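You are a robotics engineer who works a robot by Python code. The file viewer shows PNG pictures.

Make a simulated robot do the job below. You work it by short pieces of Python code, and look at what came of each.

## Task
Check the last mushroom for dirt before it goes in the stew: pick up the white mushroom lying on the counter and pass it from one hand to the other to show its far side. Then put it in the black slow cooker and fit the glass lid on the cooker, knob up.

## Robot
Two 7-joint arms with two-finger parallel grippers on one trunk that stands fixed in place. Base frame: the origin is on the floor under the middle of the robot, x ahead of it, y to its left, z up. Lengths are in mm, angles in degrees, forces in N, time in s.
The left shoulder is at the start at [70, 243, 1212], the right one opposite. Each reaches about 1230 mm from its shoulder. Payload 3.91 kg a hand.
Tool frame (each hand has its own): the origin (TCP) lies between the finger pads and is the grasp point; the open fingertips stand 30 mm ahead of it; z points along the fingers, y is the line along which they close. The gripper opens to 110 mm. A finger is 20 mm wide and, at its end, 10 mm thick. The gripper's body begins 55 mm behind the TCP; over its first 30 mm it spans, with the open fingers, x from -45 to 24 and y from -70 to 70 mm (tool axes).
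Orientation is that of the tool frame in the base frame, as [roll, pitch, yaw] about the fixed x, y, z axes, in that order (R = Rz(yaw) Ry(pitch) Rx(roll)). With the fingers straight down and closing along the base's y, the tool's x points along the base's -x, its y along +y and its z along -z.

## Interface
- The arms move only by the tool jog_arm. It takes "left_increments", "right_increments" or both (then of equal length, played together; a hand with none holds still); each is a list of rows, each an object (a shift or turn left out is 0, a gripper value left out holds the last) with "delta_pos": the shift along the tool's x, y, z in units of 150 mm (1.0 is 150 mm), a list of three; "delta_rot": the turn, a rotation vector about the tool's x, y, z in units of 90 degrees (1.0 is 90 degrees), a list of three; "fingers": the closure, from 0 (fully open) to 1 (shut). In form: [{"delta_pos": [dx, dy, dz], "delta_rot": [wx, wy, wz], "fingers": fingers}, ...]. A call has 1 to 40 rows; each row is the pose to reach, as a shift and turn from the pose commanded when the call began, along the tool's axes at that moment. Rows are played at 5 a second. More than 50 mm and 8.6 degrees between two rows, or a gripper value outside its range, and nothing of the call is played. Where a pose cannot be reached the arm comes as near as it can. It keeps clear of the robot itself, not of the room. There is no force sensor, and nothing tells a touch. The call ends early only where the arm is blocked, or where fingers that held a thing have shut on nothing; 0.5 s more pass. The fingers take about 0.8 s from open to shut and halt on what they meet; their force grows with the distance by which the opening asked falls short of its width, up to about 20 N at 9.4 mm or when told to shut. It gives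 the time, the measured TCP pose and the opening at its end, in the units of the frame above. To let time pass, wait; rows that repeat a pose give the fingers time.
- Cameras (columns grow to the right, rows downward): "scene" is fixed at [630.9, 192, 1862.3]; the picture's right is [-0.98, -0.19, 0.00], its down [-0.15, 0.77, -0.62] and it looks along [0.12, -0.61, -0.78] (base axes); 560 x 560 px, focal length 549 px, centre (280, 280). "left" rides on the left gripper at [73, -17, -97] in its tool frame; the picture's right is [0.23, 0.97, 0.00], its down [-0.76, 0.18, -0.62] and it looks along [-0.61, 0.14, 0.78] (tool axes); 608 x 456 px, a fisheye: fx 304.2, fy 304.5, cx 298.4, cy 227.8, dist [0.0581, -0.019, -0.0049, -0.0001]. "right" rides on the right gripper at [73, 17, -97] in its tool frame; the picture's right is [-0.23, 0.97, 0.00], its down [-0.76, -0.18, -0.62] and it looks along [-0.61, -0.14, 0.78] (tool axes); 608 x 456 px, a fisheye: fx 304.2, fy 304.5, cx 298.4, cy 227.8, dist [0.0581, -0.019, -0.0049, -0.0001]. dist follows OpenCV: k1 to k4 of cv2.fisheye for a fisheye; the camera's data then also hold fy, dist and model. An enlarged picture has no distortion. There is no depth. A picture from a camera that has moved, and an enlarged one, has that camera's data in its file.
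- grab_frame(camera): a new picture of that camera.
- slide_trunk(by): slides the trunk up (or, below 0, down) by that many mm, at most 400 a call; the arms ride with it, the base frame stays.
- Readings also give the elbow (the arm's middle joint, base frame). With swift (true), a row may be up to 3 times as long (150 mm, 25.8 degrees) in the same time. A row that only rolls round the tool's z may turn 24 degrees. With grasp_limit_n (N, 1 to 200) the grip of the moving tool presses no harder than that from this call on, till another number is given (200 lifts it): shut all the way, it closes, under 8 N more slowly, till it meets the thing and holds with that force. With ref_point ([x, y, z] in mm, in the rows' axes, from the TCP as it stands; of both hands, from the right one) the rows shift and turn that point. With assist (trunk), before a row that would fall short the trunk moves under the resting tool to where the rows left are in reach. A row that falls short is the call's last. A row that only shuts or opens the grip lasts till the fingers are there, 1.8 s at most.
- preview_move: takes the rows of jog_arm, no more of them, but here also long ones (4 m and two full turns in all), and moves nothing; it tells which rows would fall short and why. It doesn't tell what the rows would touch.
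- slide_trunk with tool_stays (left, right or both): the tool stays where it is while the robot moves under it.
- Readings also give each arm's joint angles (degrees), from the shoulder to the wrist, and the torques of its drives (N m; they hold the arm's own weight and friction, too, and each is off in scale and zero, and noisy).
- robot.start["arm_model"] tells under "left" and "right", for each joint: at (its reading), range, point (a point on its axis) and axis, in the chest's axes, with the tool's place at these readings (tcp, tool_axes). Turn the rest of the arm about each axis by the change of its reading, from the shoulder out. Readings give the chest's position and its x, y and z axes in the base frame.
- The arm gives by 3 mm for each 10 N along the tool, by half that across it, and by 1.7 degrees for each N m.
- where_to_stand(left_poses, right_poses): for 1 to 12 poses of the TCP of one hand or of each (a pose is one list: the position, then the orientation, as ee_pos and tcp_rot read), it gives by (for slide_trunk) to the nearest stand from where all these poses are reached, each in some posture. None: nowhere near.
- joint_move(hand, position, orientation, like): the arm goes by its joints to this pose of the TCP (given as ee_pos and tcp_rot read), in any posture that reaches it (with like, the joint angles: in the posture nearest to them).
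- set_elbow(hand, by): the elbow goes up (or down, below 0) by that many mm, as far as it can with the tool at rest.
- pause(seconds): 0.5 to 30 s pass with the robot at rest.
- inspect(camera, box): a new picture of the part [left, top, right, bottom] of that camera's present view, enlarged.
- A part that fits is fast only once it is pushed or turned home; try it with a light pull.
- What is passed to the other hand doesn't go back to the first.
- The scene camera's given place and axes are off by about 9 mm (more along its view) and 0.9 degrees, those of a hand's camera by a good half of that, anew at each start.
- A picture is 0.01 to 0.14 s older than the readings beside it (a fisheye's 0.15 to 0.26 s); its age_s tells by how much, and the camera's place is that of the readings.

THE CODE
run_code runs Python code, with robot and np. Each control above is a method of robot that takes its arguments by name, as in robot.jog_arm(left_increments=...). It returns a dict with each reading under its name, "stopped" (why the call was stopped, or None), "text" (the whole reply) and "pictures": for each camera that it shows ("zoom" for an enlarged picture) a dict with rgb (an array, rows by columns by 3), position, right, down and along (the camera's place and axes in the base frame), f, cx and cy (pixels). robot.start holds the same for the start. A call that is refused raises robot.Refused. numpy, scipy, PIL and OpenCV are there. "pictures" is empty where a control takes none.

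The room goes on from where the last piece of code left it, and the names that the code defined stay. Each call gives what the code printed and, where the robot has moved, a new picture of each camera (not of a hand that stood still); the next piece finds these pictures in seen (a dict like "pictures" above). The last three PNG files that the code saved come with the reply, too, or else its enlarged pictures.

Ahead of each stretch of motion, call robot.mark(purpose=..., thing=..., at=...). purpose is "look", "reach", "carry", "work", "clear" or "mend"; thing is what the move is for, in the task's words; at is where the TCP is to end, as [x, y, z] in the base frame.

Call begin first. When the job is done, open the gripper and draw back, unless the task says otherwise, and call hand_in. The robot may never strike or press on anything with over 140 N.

Request:
begin()

```text
The code runs in /workdir/runs/start0.
time: 0.0
left_ee_pos: [634.8, -85.9, 1359.6]
left_tcp_rot: [179.9, 0.0, -179.9]
left_width: 109.7
left_joint angles: [105.5, 18.4, -70.2, 99.7, -70.4, 110.7, -92.4]
left_joint torques: [44.14, -0.45, 25.98, -2.22, 0.3, -0.23, -0.16]
left_elbow: [569.4, 380.1, 1364.5]
right_ee_pos: [478.5, -615.8, 1414.0]
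right_tcp_rot: [179.9, -0.1, -180.0]
right_width: 110.0
right_joint angles: [23.5, 114.5, 3.9, 108.4, 121.8, -107.9, 19.2]
right_joint torques: [8.75, 37.11, 15.21, -5.52, -0.72, -0.35, 0.42]
right_elbow: [12.3, -734.1, 1433.1]
trunk travel left (down, up): [-657.0, 283.0]
chest position: [8.7, -3.5, 1211.7]
chest axes: [[1.0, 0.0002, -0.0071], [-0.0002, 1.0, 0.0041], [0.0071, -0.0041, 1.0]]
at 0 s; pictures: scene, right, left
```

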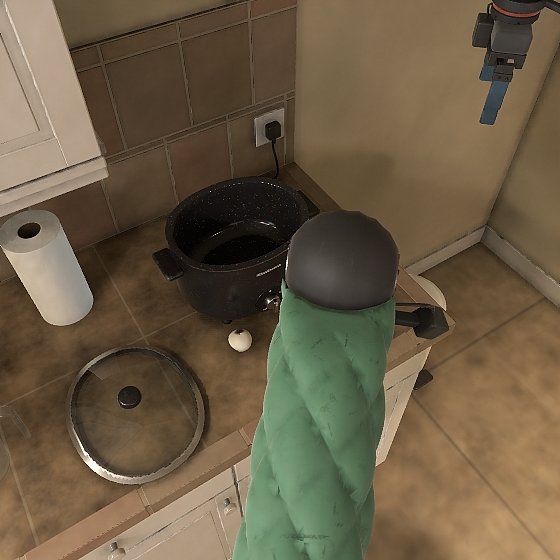

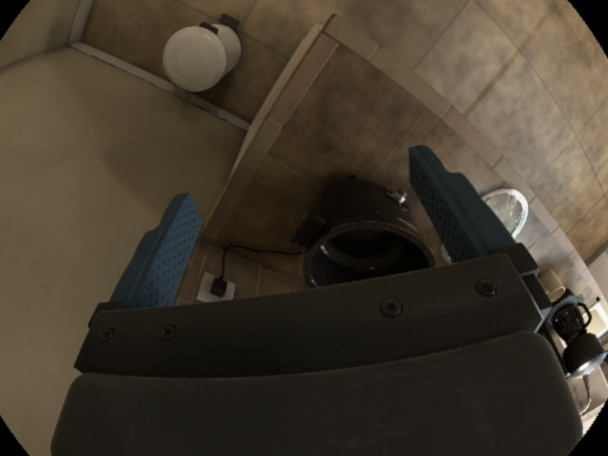

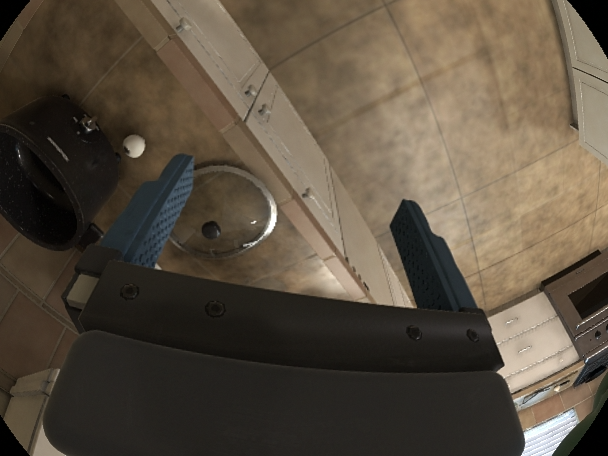

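```python
import json
s=robot.start
print(s.keys())
for k,v in s.items():
    if k not in('pictures','text'): print(k,v)
for c,p in s['pictures'].items():
    print(c,{k:v for k,v in p.items() if k!='rgb'})
from PIL import Image
z1=robot.inspect(camera='scene',box=[140,160,340,360])
print(z1.keys(), z1['text'])
z2=robot.inspect(camera='left',box=[0,80,200,280])
z3=robot.inspect(camera='right',box=[280,150,460,300])
```

```text
dict_keys(['stopped', 'text', 'time', 'left_ee_pos', 'left_tcp_rot', 'left_width', 'left_joint angles', 'left_joint torques', 'left_elbow', 'right_ee_pos', 'right_tcp_rot', 'right_width', 'right_joint angles', 'right_joint torques', 'right_elbow', 'trunk travel left (down, up)', 'chest position', 'chest axes', 'pictures', 'arm_model'])
stopped None
time 0.0
left_ee_pos [634.8, -85.9, 1359.6]
left_tcp_rot [179.9, 0.0, -179.9]
left_width 109.7
left_joint angles [105.5, 18.4, -70.2, 99.7, -70.4, 110.7, -92.4]
left_joint torques [44.14, -0.45, 25.98, -2.22, 0.3, -0.23, -0.16]
left_elbow [569.4, 380.1, 1364.5]
right_ee_pos [478.5, -615.8, 1414.0]
right_tcp_rot [179.9, -0.1, -180.0]
right_width 110.0
right_joint angles [23.5, 114.5, 3.9, 108.4, 121.8, -107.9, 19.2]
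right_joint torques [8.75, 37.11, 15.21, -5.52, -0.72, -0.35, 0.42]
right_elbow [12.3, -734.1, 1433.1]
trunk travel left (down, up) [-657.0, 283.0]
chest position [8.7, -3.5, 1211.7]
chest axes [[1.0, 0.0002, -0.0071], [-0.0002, 1.0, 0.0041], [0.0071, -0.0041, 1.0]]
arm_model {'left': {'at': [105.53, 18.36, -70.25, 99.74, -70.41, 110.68, -92.39], 'range': [[-66.0, 170.0], [-23.0, 147.0], [-147.0, 147.0], [2.0, 144.0], [-164.0, 164.0], [-115.0, 115.0], [-172.0, 172.0]], 'point': [[61.4, 160.9, 0.5], [61.4, 247.5, 0.2], [209.5, 298.8, 42.2], [562.1, 385.4, 155.6], [602.3, 242.4, 225.2], [614.2, -74.0, 347.5], [614.9, -74.4, 292.6]], 'axis': [[0.0, -1.0, 0.0041], [-0.2746, 0.004, 0.9615], [-0.9126, -0.3161, -0.2593], [0.3608, -0.3244, -0.8744], [-0.035, 0.9322, -0.3603], [0.999, 0.0425, 0.0129], [-0.0132, 0.0071, 0.9999]], 'slides': [False, False, False, False, False, False, False], 'tcp': [616.7, -75.4, 157.6], 'tool_axes': [[-0.9999, -0.0009, -0.0132], [-0.0008, 1.0, -0.0071], [0.0132, -0.0071, -0.9999]]}, 'right': {'at': [23.53, 114.52, 3.92, 108.38, 121.78, -107.92, 19.16], 'range': [[-66.0, 170.0], [-23.0, 147.0], [-147.0, 147.0], [2.0, 144.0], [-164.0, 164.0], [-115.0, 115.0], [-172.0, 172.0]], 'point': [[61.4, -150.9, 1.8], [61.4, -237.5, 2.2], [34.1, -384.8, 64.3], [3.3, -727.5, 226.4], [150.6, -708.9, 296.0], [454.3, -601.9, 403.7], [455.0, -602.3, 348.7]], 'axis': [[0.0, -1.0, 0.0041], [-0.914, -0.0016, -0.4056], [-0.1684, -0.9083, 0.3831], [-0.4307, 0.4173, 0.8002], [0.8945, 0.315, 0.3171], [0.3286, -0.9444, 0.0112], [0.0131, -0.0073, -0.9999]], 'slides': [False, False, False, False, False, False, False], 'tcp': [456.8, -603.3, 213.7], 'tool_axes': [[-0.9999, -0.0006, -0.0131], [-0.0005, 1.0, -0.0073], [0.0131, -0.0073, -0.9999]]}}
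scene {'position': array([ 630.9,  192. , 1862.3]), 'right': array([-0.9815, -0.1914,  0.    ]), 'down': array([-0.1496,  0.7675, -0.6233]), 'along': array([ 0.1193, -0.6118, -0.782 ]), 'f': 548.7, 'cx': 280.0, 'cy': 280.0, 'age_s': 0.13}
right {'position': array([ 403.5, -597.1, 1509.9]), 'right': array([0.2275, 0.9738, 0.0012]), 'down': array([ 0.7622, -0.1789,  0.6222]), 'along': array([ 0.606 , -0.1407, -0.7829]), 'f': 304.2, 'cx': 298.4, 'cy': 227.8, 'fy': 304.5, 'dist': array([ 0.0581, -0.019 , -0.0049, -0.0001]), 'model': 'fisheye', 'age_s': 0.178}
left {'position': array([ 563.7, -103. , 1455.5]), 'right': array([-2.289e-01,  9.735e-01,  9.000e-04]), 'down': array([0.7614, 0.1785, 0.6232]), 'along': array([ 0.6066,  0.1433, -0.782 ]), 'f': 304.2, 'cx': 298.4, 'cy': 227.8, 'fy': 304.5, 'dist': array([ 0.0581, -0.019 , -0.0049, -0.0001]), 'model': 'fisheye', 'age_s': 0.19}
dict_keys(['stopped', 'text', '2.80 times; it has an f, cx and cy of its own', 'pictures']) 2.80 times; it has an f, cx and cy of its own
at 0 s; pictures: 002_zoom.png, 003_zoom.png, 004_zoom.png
```

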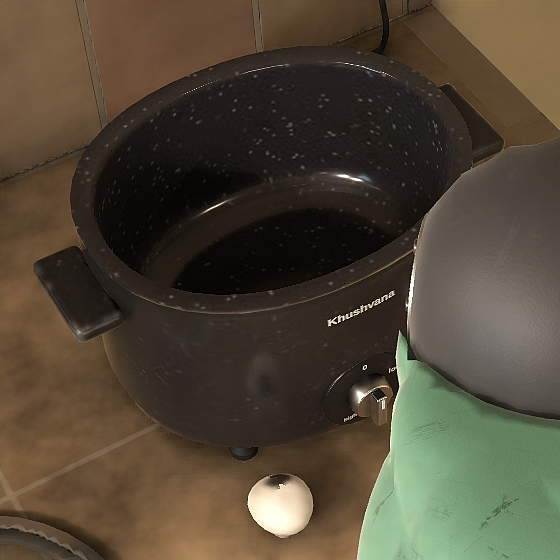

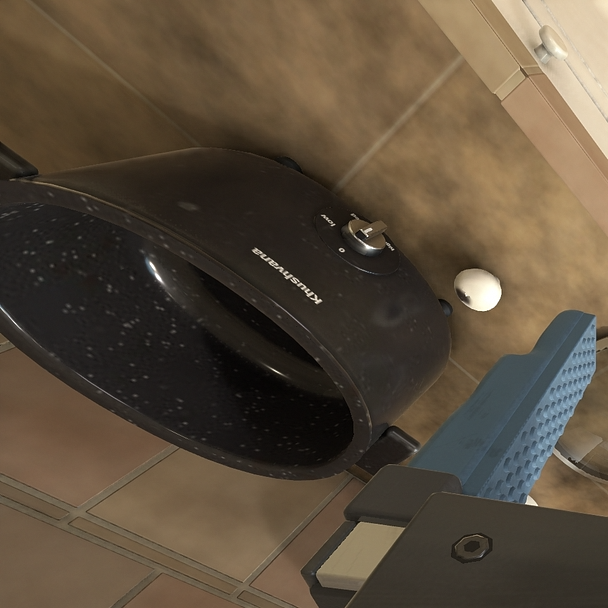

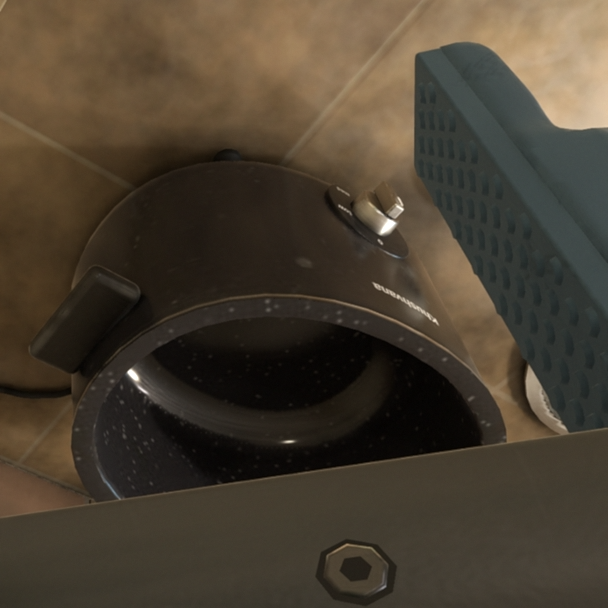

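```python
import cv2
from scipy.spatial.transform import Rotation as Rot
def ray(p,u,v):
    if p.get('model')=='fisheye':
        K=np.array([[p['f'],0,p['cx']],[0,p['fy'],p['cy']],[0,0,1.]])
        x,y=cv2.fisheye.undistortPoints(np.array([[[u,v]]],float),K,np.array(p['dist'],float))[0,0]
    else:
        x=(u-p['cx'])/p['f'];y=(v-p['cy'])/p.get('fy',p['f'])
    d=x*np.array(p['right'])+y*np.array(p['down'])+np.array(p['along'])
    return np.array(p['position'],float),d/np.linalg.norm(d)
def proj(p,X):
    X=np.atleast_2d(X)-np.array(p['position'])
    c=np.stack([X@p['right'],X@p['down'],X@p['along']],1)
    if p.get('model')=='fisheye':
        r=np.hypot(c[:,0],c[:,1]);th=np.arctan2(r,c[:,2]);k=p['dist']
        td=th*(1+k[0]*th**2+k[1]*th**4+k[2]*th**6+k[3]*th**8)
        return np.stack([p['f']*td*c[:,0]/r+p['cx'],p['fy']*td*c[:,1]/r+p['cy']],1)
    return np.stack([p['f']*c[:,0]/c[:,2]+p['cx'],p.get('fy',p['f'])*c[:,1]/c[:,2]+p['cy']],1)
def tri(*rs):
    A=np.zeros((3,3));b=np.zeros(3)
    for o,d in rs:
        M=np.eye(3)-np.outer(d,d);A+=M;b+=M@o
    X=np.linalg.solve(A,b)
    return X,[round(float(np.linalg.norm(np.cross(X-o,d))),1) for o,d in rs]
def onz(r,z):
    o,d=r;return o+d*(z-o[2])/d[2]
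np.set_printoptions(precision=3,suppress=True)
Z=lambda c,b: robot.inspect(camera=c,box=b)['pictures']['zoom']
Z1=z1['pictures']['zoom'];Z2=z2['pictures']['zoom'];Z3=z3['pictures']['zoom']
Z4=Z('scene',[195,295,285,385])
Z5=Z('left',[104,116,164,176])
Z6=Z('scene',[55,335,215,495])
for z in (Z1,Z2,Z3,Z4,Z5,Z6): print({k:v for k,v in z.items() if k!='rgb'})
```

```text
{'position': array([ 630.9,  192. , 1862.3]), 'right': array([-0.982, -0.191,  0.   ]), 'down': array([-0.15 ,  0.767, -0.623]), 'along': array([ 0.119, -0.612, -0.782]), 'f': 1536.2, 'cx': 392.0, 'cy': 336.0, 'age_s': 0.13}
{'position': array([ 563.7, -103. , 1455.5]), 'right': array([-0.229,  0.974,  0.001]), 'down': array([0.761, 0.178, 0.623]), 'along': array([ 0.607,  0.143, -0.782]), 'f': 483.6, 'cx': 770.1, 'cy': 434.5, 'age_s': 0.19}
{'position': array([ 403.5, -597.1, 1509.9]), 'right': array([0.228, 0.974, 0.001]), 'down': array([ 0.762, -0.179,  0.622]), 'along': array([ 0.606, -0.141, -0.783]), 'f': 933.4, 'cx': 57.4, 'cy': 313.8, 'age_s': 0.178}
{'position': array([ 630.9,  192. , 1862.3]), 'right': array([-0.982, -0.191,  0.   ]), 'down': array([-0.15 ,  0.767, -0.623]), 'along': array([ 0.119, -0.612, -0.782]), 'f': 3413.9, 'cx': 528.9, 'cy': -93.3, 'age_s': 0.13}
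{'position': array([ 563.7, -103. , 1455.5]), 'right': array([-0.229,  0.974,  0.001]), 'down': array([0.761, 0.178, 0.623]), 'along': array([ 0.607,  0.143, -0.782]), 'f': 2109.9, 'cx': 1602.3, 'cy': 955.6, 'age_s': 0.19}
{'position': array([ 630.9,  192. , 1862.3]), 'right': array([-0.982, -0.191,  0.   ]), 'down': array([-0.15 ,  0.767, -0.623]), 'along': array([ 0.119, -0.612, -0.782]), 'f': 1920.3, 'cx': 787.5, 'cy': -192.5, 'age_s': 0.13}
at 0 s; pictures: 005_zoom.png, 006_zoom.png, 007_zoom.png
```

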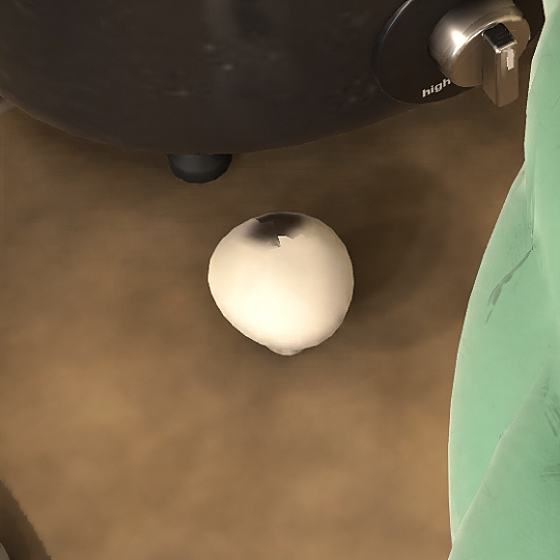

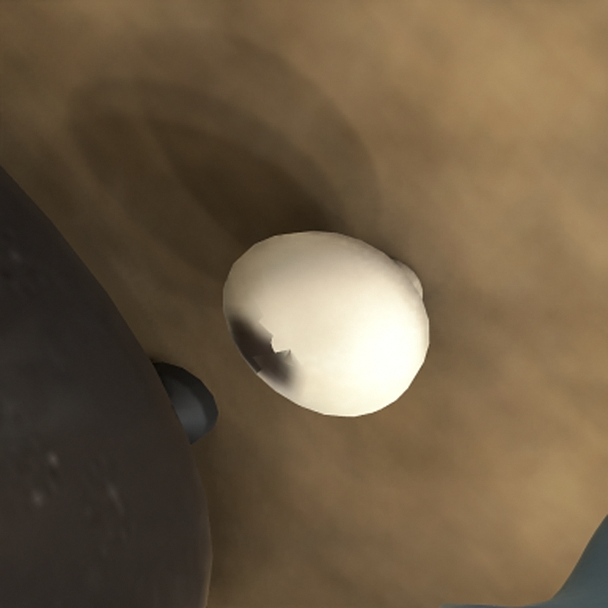

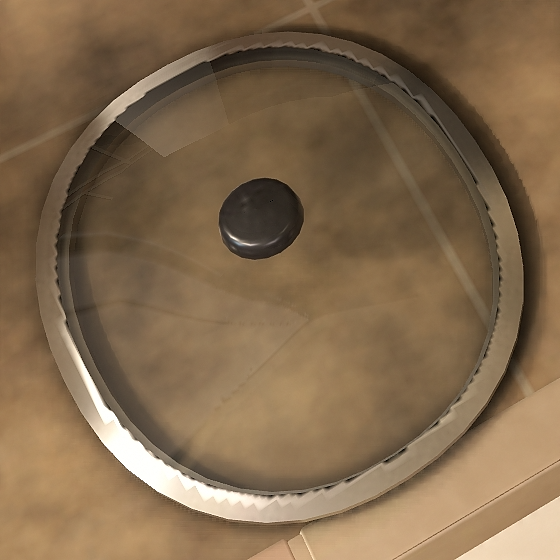

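```python
Z7=Z('left',[160,150,290,280])
Z8=Z('right',[470,175,545,250])
Z9=Z('left',[185,205,235,255])
print('mush',tri(ray(Z4,281,282),ray(Z5,326,323)))
print('mush notch',tri(ray(Z4,278,246),ray(Z5,290,350)))
print('foot',tri(ray(Z4,200,172),ray(Z5,195,402)))
print('dial tip',tri(ray(Z1,381,396),ray(Z2,370,230),ray(Z3,396,208)))
print('K',tri(ray(Z1,329,323),ray(Z2,320,301),ray(Z3,438,322)))
print('a',tri(ray(Z1,393,294),ray(Z2,254,251),ray(Z3,374,286)))
```

```text
mush (array([ 811.002, -339.728,  988.26 ]), [3.5, 3.5])
mush notch (array([ 811.146, -340.905, 1004.641]), [2.6, 2.6])
foot (array([ 848.206, -382.551,  972.566]), [2.3, 2.3])
dial tip (array([ 774.868, -447.039,  975.336]), [11.3, 8.4, 6.8])
K (array([ 809.368, -444.243, 1057.285]), [11.6, 8.6, 6.4])
a (array([ 773.733, -481.628, 1055.187]), [13.5, 10.0, 6.4])
at 0 s; pictures: 008_zoom.png, 009_zoom.png, 010_zoom.png
```

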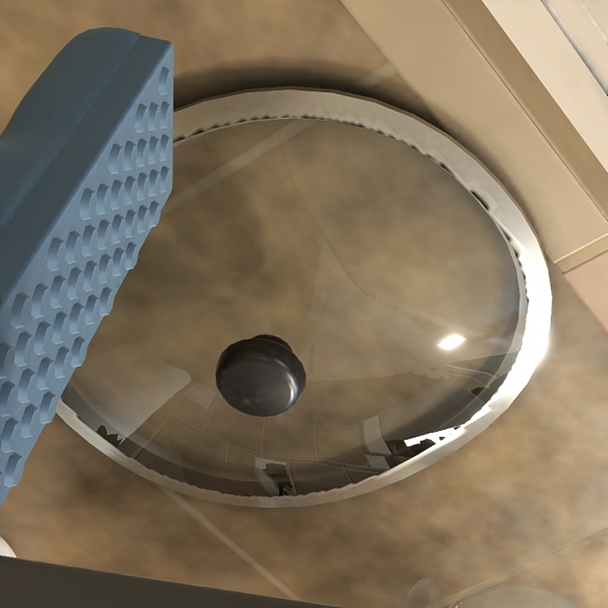

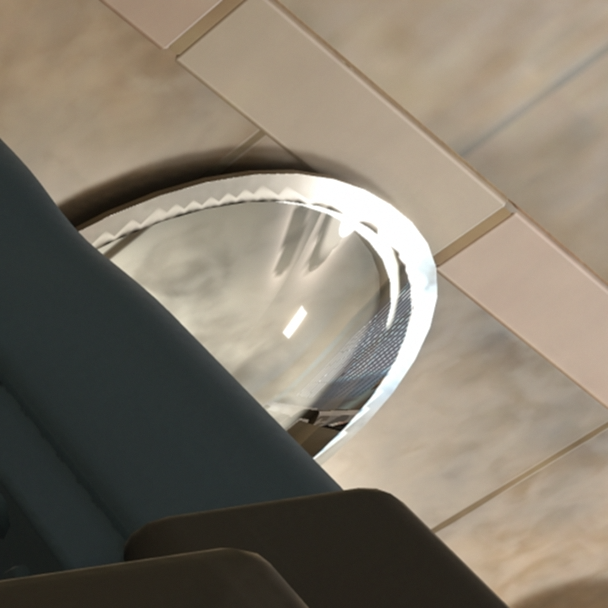

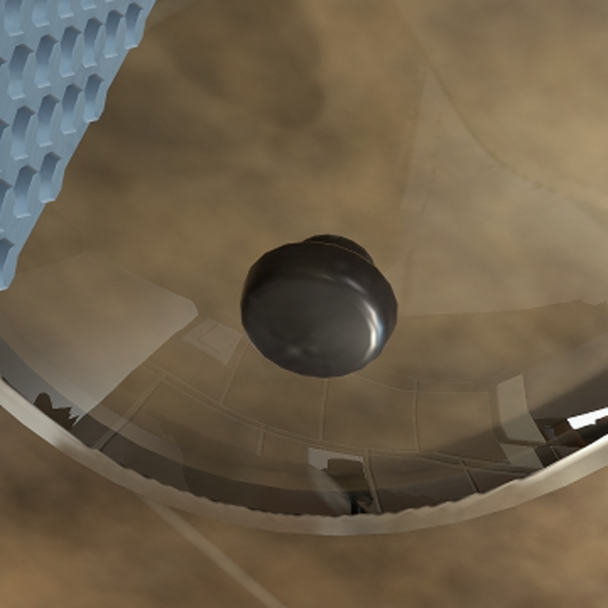

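```python
Za=Z('scene',[120,400,270,550])
Zb=Z('left',[200,60,340,200])
Zc=Z('right',[400,55,520,175])
```

```text
at 0 s; pictures: 011_zoom.png, 012_zoom.png, 013_zoom.png
```

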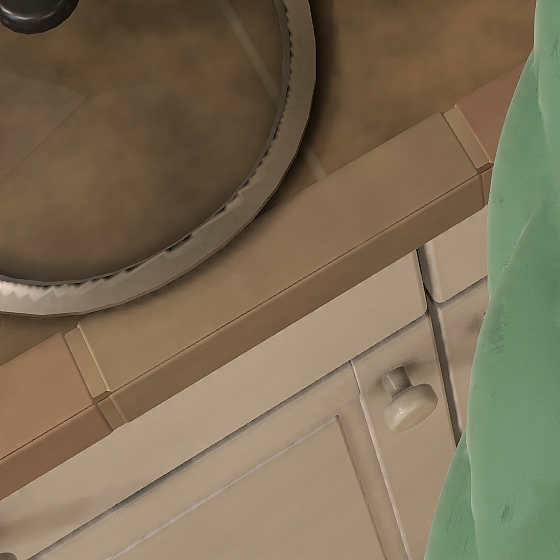

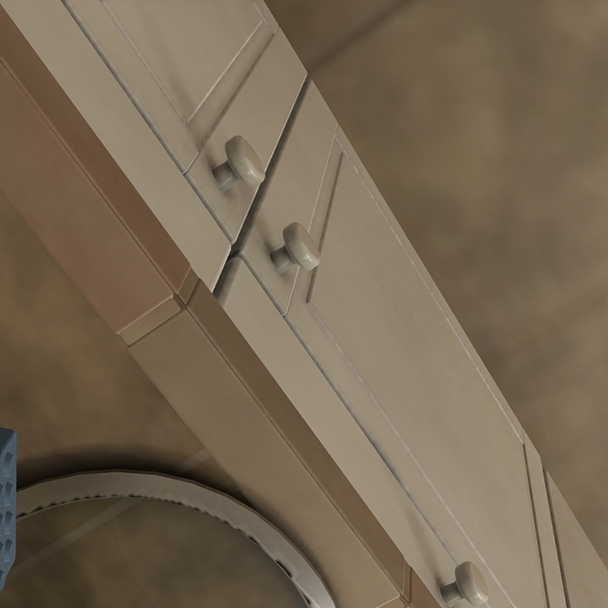

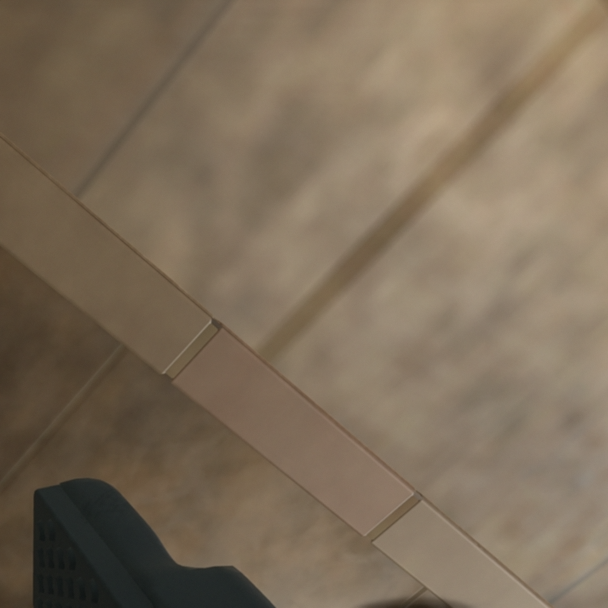

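```python
for c in ('scene','left','right'):
    im=Image.fromarray(s['pictures'][c]['rgb']); a=np.array(im.resize((im.width*2,im.height*2),Image.LANCZOS)).astype(float)
    Image.fromarray((255*(a/255)**0.7).astype(np.uint8)).save(f'big_{c}.png')
```

```text
at 0 s; pictures: big_scene.png, big_left.png, big_right.png
```

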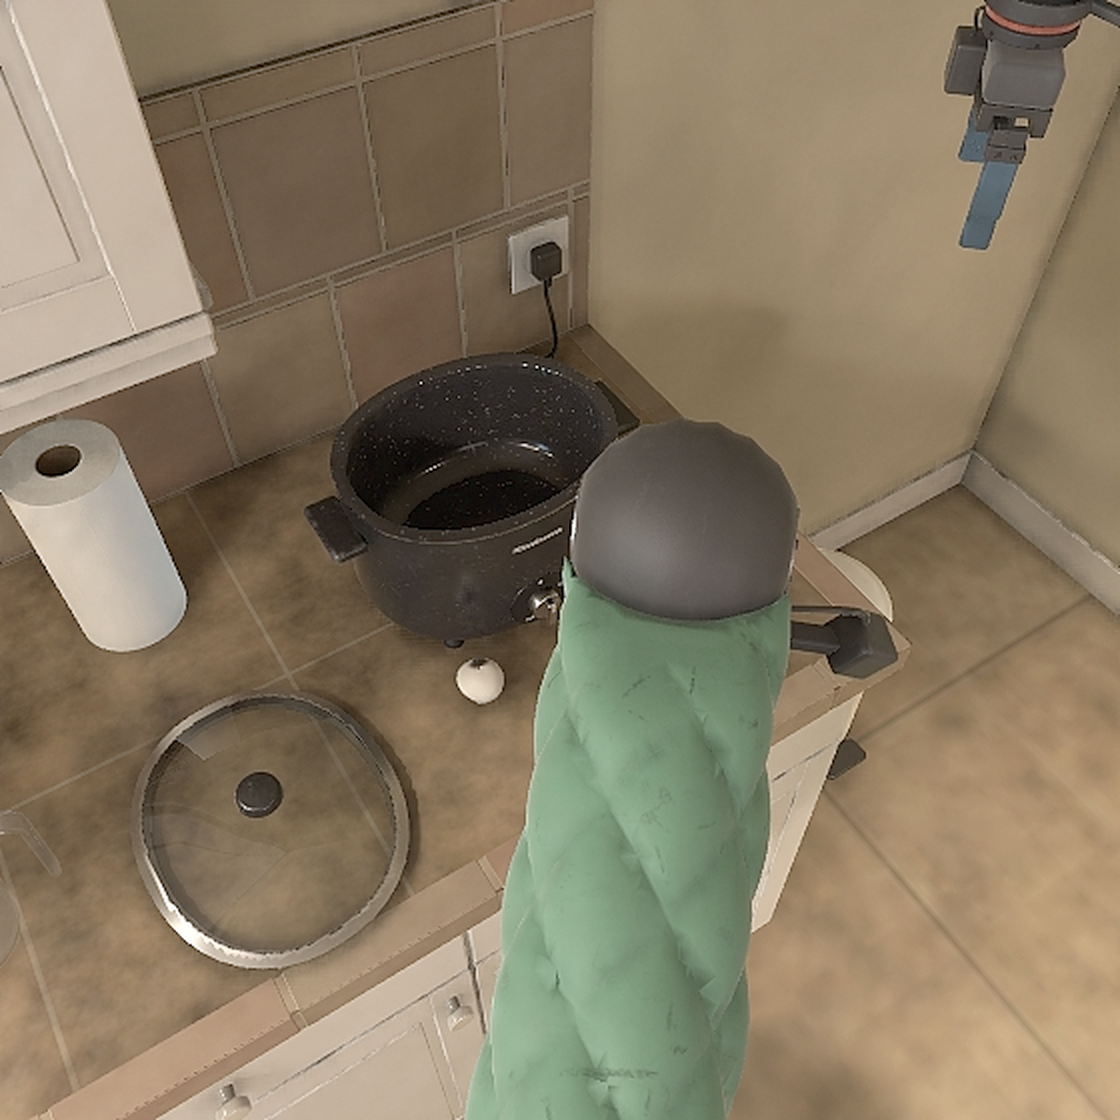

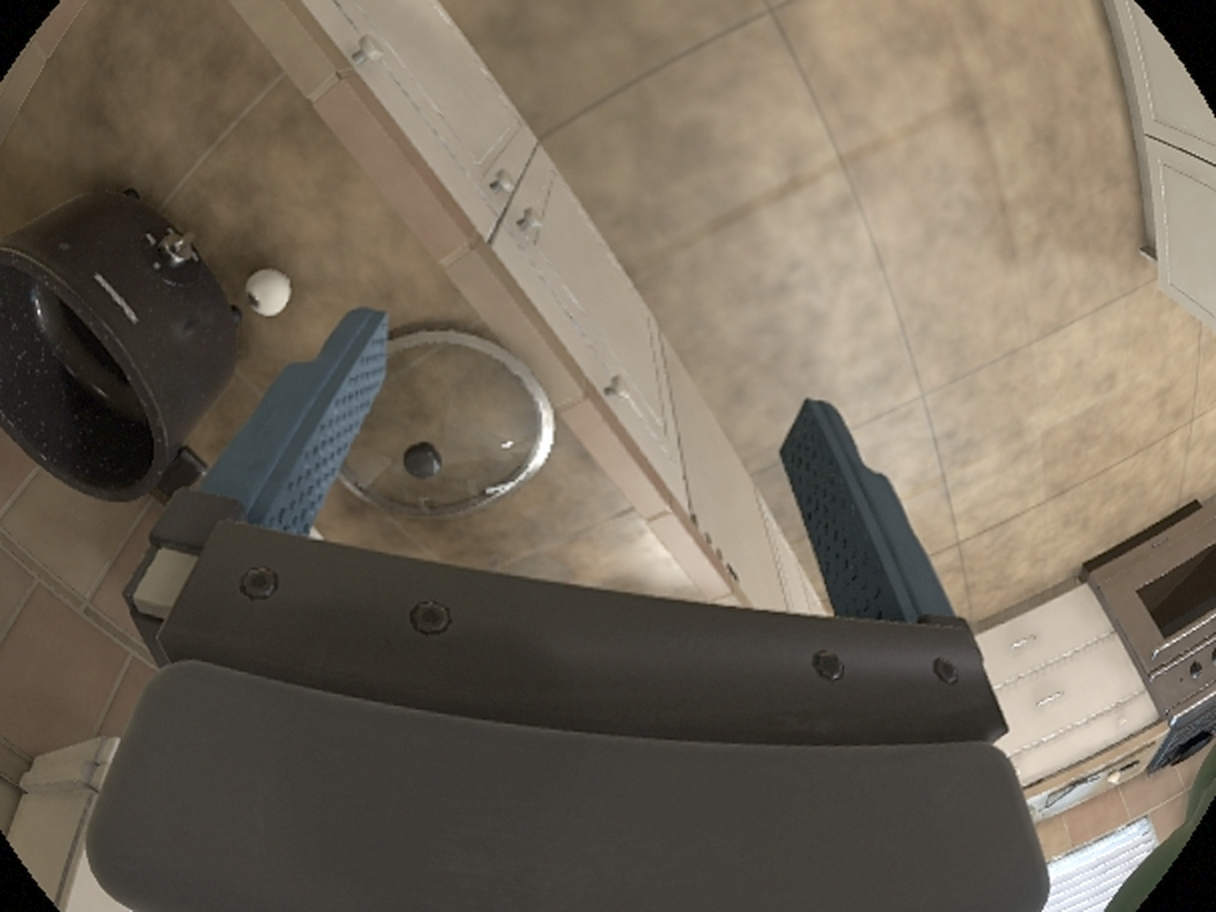

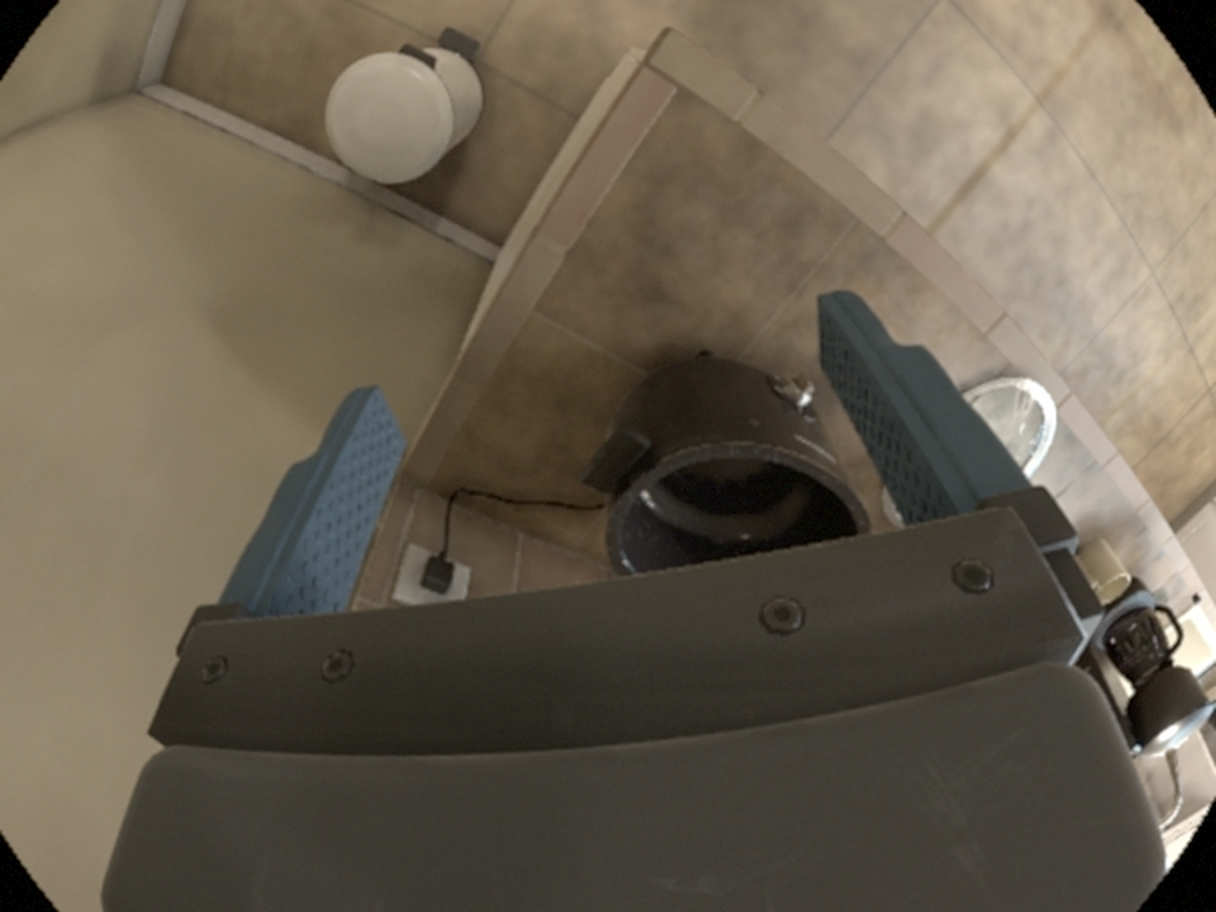

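```python
Zd=Z('scene',[440,15,560,135])
Ze=Z('scene',[230,95,330,195])
Zf=Z('right',[160,185,290,315])
def pose(r,h):
    return np.array(r[h+'_ee_pos'],float),Rot.from_euler('xyz',r[h+'_tcp_rot'],degrees=True).as_matrix()
pR,RR=pose(s,'right');pL,RL=pose(s,'left')
for t in ([10,55,30],[-10,55,30],[10,65,30],[-10,65,30],[10,-55,30],[-10,-55,30]):
    print(t,proj(Zd,pR+RR@t),proj(Z3,pR+RR@t),proj(Zf,pR+RR@t),proj(Z7,pL+RL@t),proj(s['pictures']['left'],pL+RL@t)*2)
```

```text
[10, 55, 30] [[206.737 434.498]] [[409.21   65.793]] [[1133.711 -146.66 ]] [[1147.703  193.759]] [[821.262 379.26 ]]
[-10, 55, 30] [[142.443 427.564]] [[409.026 184.667]] [[1133.455   18.876]] [[1071.344  333.079]] [[790.066 441.195]]
[10, 65, 30] [[207.906 452.675]] [[482.243  50.47 ]] [[1235.412 -167.999]] [[1229.414  211.236]] [[854.56  387.875]]
[-10, 65, 30] [[143.122 445.634]] [[475.873 171.818]] [[1226.541    0.983]] [[1147.504  347.993]] [[822.137 448.026]]
[10, -55, 30] [[194.953 251.223]] [[-301.829  214.984]] [[143.559  61.094]] [[132.193 -23.452]] [[372.922 285.557]]
[-10, -55, 30] [[135.591 245.317]] [[-248.179  310.991]] [[218.268 194.788]] [[134.1   149.552]] [[370.348 359.867]]
at 0 s; pictures: 014_zoom.png, 015_zoom.png, 016_zoom.png
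```

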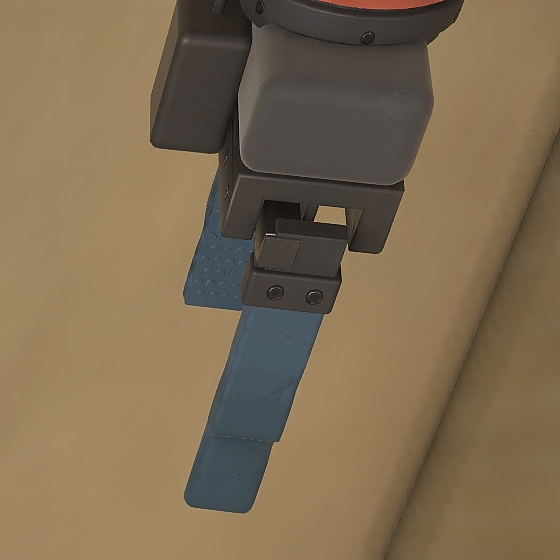

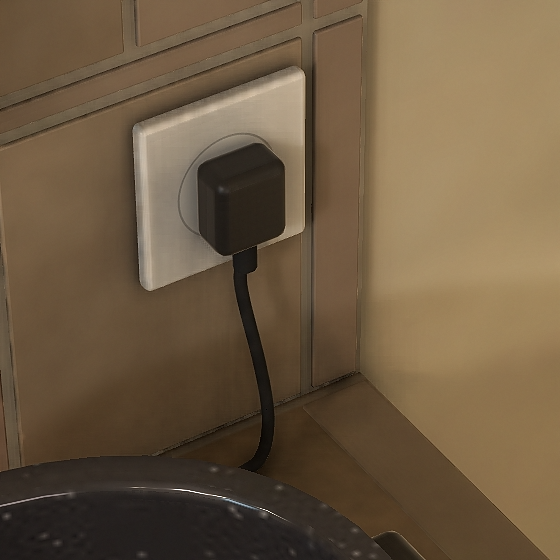

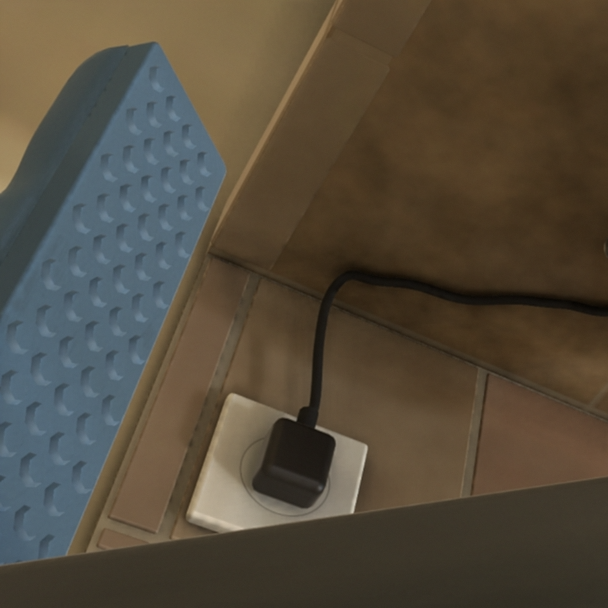

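```python
Zg=Z('left',[370,180,450,260])
Zh=Z('left',[130,15,200,85])
Zi=Z('right',[300,0,400,100])
```

```text
at 0 s; pictures: 017_zoom.png, 018_zoom.png, 019_zoom.png
```

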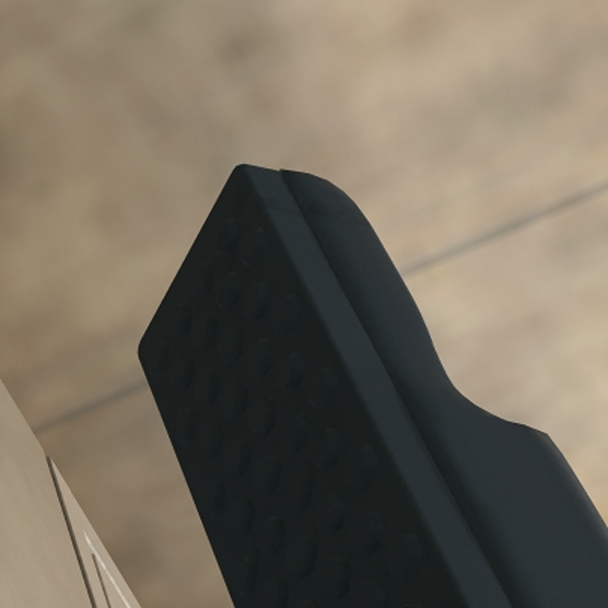

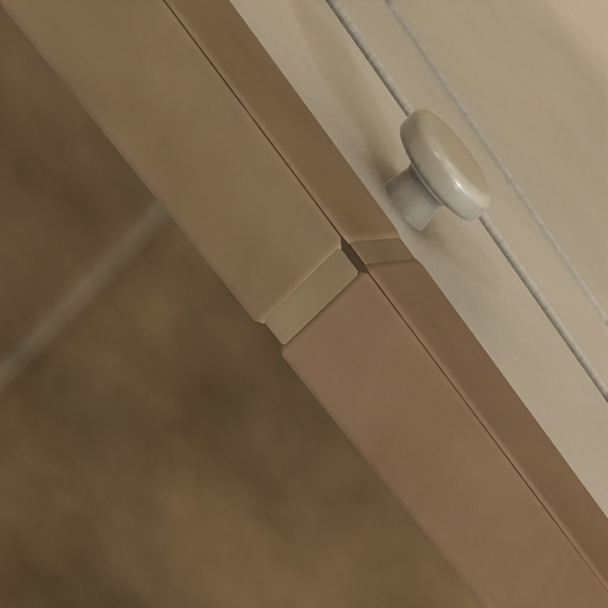

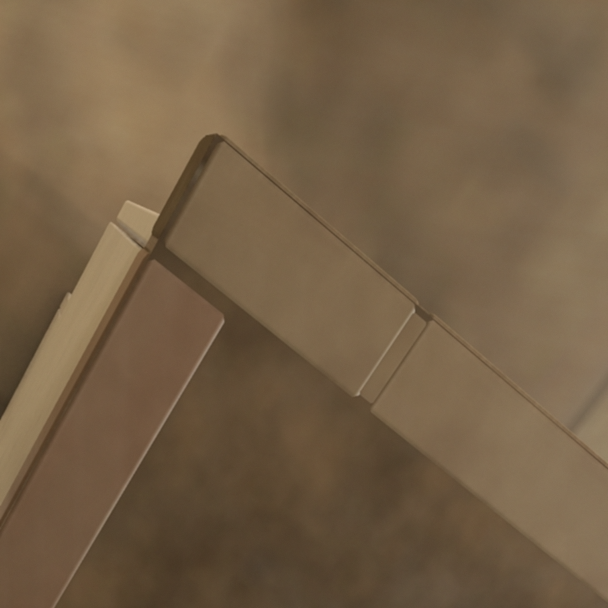

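```python
from scipy.optimize import least_squares
S0,L0,R0=[s['pictures'][c] for c in('scene','left','right')]
for z in (S0,Z1,Z4,Z6,Za,Zd,Ze): z['cam']='scene'
for z in (L0,Z2,Z5,Z7,Z9,Zb,Zg,Zh): z['cam']='left'
for z in (R0,Z3,Z8,Zc,Zf,Zi): z['cam']='right'
def Z(c,b):
    z=robot.inspect(camera=c,box=[int(x) for x in b])['pictures']['zoom'];z['cam']=c;return z
corr={c:np.zeros(6) for c in('scene','left','right')}
def C(p,cr=None):
    c=(cr or corr)[p['cam']]
    M=np.stack([p['right'],p['down'],p['along']],1)
    U,_,Vt=np.linalg.svd(M);M=U@Vt
    M2=M@Rot.from_rotvec(np.radians(c[3:])).as_matrix()
    q=dict(p);q['position']=p['position']+M@c[:3];q['right'],q['down'],q['along']=M2.T
    return q
known=[(Z3,415,53,pR+RR@[10,55,30],3),(Z3,414,172,pR+RR@[-10,55,30],3),(Zf,157,40,pR+RR@[10,-55,30],3),(Zf,228,173,pR+RR@[-10,-55,30],3),
(Z7,173,40,pL+RL@[10,-55,30],3),(Z7,173,191,pL+RL@[-10,-55,30],3),(Zg,239,161,pL+RL@[10,55,30],5),(Zg,136,351,pL+RL@[-10,55,30],5),
(Zd,183,304,pR+RR@[-10,-55,30],3),(Zd,216,511,pR+RR@[0,63,30],5)]
pts={
'notch':[(Z4,278,246),(Z5,290,350)],
'mush':[(Z4,281,282),(Z5,326,323)],
'K':[(Z1,329,323),(Z2,320,301),(Z3,438,322)],
'a':[(Z1,393,294),(Z2,254,251),(Z3,374,286)],
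'j1in':[(Za,449,109),(Zb,123,340),(Zc,369,539),(Z8,172,53)],
'j1out':[(Za,484,168),(Zb,181,301),(Zc,418,496)],
'j2in':[(Za,71,330),(Z7,558,268),(Z8,437,263)],
'j2out':[(Za,101,396),(Zb,405,601),(Z8,511,208)],
'j0in':[(Zh,273,333),(Zc,168,377)],
'j0out':[(Zh,353,255),(Zc,217,324)],
'g0':[(Zh,161,208),(Zc,122,346)],
'g1':[(Za,321,177),(Zb,209,453),(Z8,263,133)],
'sockbr':[(Ze,305,230),(Zf,229,394)],
'sockbl':[(Ze,147,291),(Zf,368,445)],
'socktr':[(Ze,303,68),(Zf,187,520)],
'corner':[(Ze,359,372),(Zf,209,254)],
'knob':[(Z6,261,218),(Z9,319,308)],
'dknob':[(Za,410,408),(Zb,301,246)],
}
def bundle(flat=()):
    names=list(pts);cams=list(corr)
    x0=np.concatenate([corr[c] for c in cams]+[tri(*[ray(C(o[0]),o[1],o[2]) for o in pts[n]])[0] for n in names])
    sig={'scene':[6,6,10,.6,.6,.6],'left':[3.5,3.5,5,.35,.35,.35],'right':[3.5,3.5,5,.35,.35,.35]}
    def f(x,vb=False):
        cr={c:x[6*i:6*i+6] for i,c in enumerate(cams)};r=[]
        for c in cams:r+=list(cr[c]/sig[c])
        for p,u,v,X,sg in known:
            e=(proj(C(p,cr),X)[0]-[u,v]);r+=list(e/sg)
            if vb:print('k',e.round(1),end=' ')
        P={n:x[18+3*i:21+3*i] for i,n in enumerate(names)}
        for n in names:
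            es=[]
            for p,u,v in pts[n]:
                e=proj(C(p,cr),P[n])[0]-[u,v];r+=list(e/max(1.5,p['f']*0.0015));es.append(e.round(1))
            if vb:print('\n',n,P[n].round(1),*es,end='')
        for g in flat:
            zz=np.array([P[n][2] for n in g]);r+=list((zz-zz.mean())/1.0)
        return np.array(r)
    so=least_squares(f,x0);f(so.x,True)
    for i,c in enumerate(cams):corr[c]=so.x[6*i:6*i+6]
    print('\n',corr,so.cost)
    return {n:so.x[18+3*i:21+3*i] for i,n in enumerate(names)}
flat=[['j1in','j2in','j0in','g0','g1','corner'],['j1out','j2out','j0out']]
P=bundle(flat)
```

```text
k [-0.7 -0.7] k [-0.4 -0.3] k [-0.4 -0.2] k [1.4 1.6] k [ 0.8 -2.2] k [-0.7  2.2] k [ 1.8 -3.3] k [-1.5  2.9] k [0.2 0.6] k [ 1.4 -5.1] 
 notch [ 834.1 -375.4  956.8] [0.  0.2] [-0.  0.]
 mush [ 833.8 -374.5  939.4] [-0.2 -3.5] [ 0.9 -0.4]
 K [ 813.7 -450.1 1057.7] [-0.3  0.9] [-0.5  0.4] [ 0.  -0.2]
 a [ 777.6 -488.1 1056.7] [-0.7 -1.3] [ 0.5 -1. ] [0.1 0.3]
 j1in [ 788.5 -202.5  913.7] [-0.6 -0.3] [-0.1  0.2] [-0.2 -0.6] [0.4 0.3]
 j1out [ 763.5 -177.1  913.1] [0.6 0.6] [-0.7  0.6] [ 0.3 -0.4]
 j2in [929.2 -60.8 914.1] [ 0.6 -0.2] [ 1.6 -0. ] [-1.5  0.3]
 j2out [905.1 -35.9 913.2] [0.6 1.3] [-0.8  0.1] [0.5 0.3]
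 j0in [ 646.9 -343.9  913.7] [-0.5  0.8] [ 0.1 -0.8]
 j0out [ 621.8 -319.   913.7] [0.3 0.5] [-0.5 -0.6]
 g0 [ 623.  -371.8  913.4] [-0.2 -0.5] [0.5 0.6]
 g1 [ 838.7 -155.1  913.5] [1.  1.1] [-0.5 -0.1] [0.6 0.9]
 sockbr [ 866.9 -940.6 1018.3] [0. 0.] [-0.  0.]
 sockbl [ 925.6 -882.  1017. ] [0.9 2.4] [-0.2  0.5]
 socktr [ 869.  -941.5 1101.8] [-0.1 -0.4] [ 0.  -0.1]
 corner [ 847.2 -973.5  913.9] [-2.2  2.1] [-0.5 -0.3]
 knob [ 990.3 -195.2  966.3] [0.1 0.5] [-0.3  0.2]
 dknob [ 808.4 -134.3  643. ] [-1.6 -1.8] [ 0.7 -0.6]
 {'scene': array([ 1.062, -5.606, -8.46 ,  0.328, -0.759, -1.378]), 'left': array([ -0.021,  -3.544, -11.262,  -0.091,  -0.024,  -0.023]), 'right': array([-0.767,  2.835, -0.982,  0.182, -0.086, -0.214])} 14.471876028523978
at 0 s; pictures: none, as the robot has not moved
```

```python
def ortho(p,cx,cy,z,half=200,n=800,g=0.6,grid=50):
    q=C(p);t=(np.arange(n)-n/2)*2*half/n
    X=cx-t[:,None]+0*t[None,:];Y=cy-t[None,:]+0*t[:,None]
    uv=proj(q,np.stack([X.ravel(),Y.ravel(),np.full(n*n,z)],1)).reshape(n,n,2).astype(np.float32)
    im=cv2.remap(np.ascontiguousarray(p['rgb']),uv[...,0],uv[...,1],cv2.INTER_LINEAR)
    im=(255*(im/255.)**g).astype(np.uint8)
    if grid:
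      for x in np.arange(np.ceil((cx-half)/grid)*grid,cx+half,grid):
        for y in np.arange(np.ceil((cy-half)/grid)*grid,cy+half,grid):
            cv2.drawMarker(im,(int((cy-y)*n/2/half+n/2),int((cx-x)*n/2/half+n/2)),(0,255,0),cv2.MARKER_CROSS,5,1)
    return im
def sv(n,im): Image.fromarray(im).save(n+'.png')
def gam(p,g=0.5,k=1.6):
    return cv2.resize((255*(p['rgb']/255.)**g).astype(np.uint8),None,fx=k,fy=k,interpolation=cv2.INTER_CUBIC)
sv('a',gam(Z1,k=2));sv('b',gam(Z2,k=2));sv('c',gam(Z3,k=2))
```

```text
at 0 s; pictures: a.png, b.png, c.png
```

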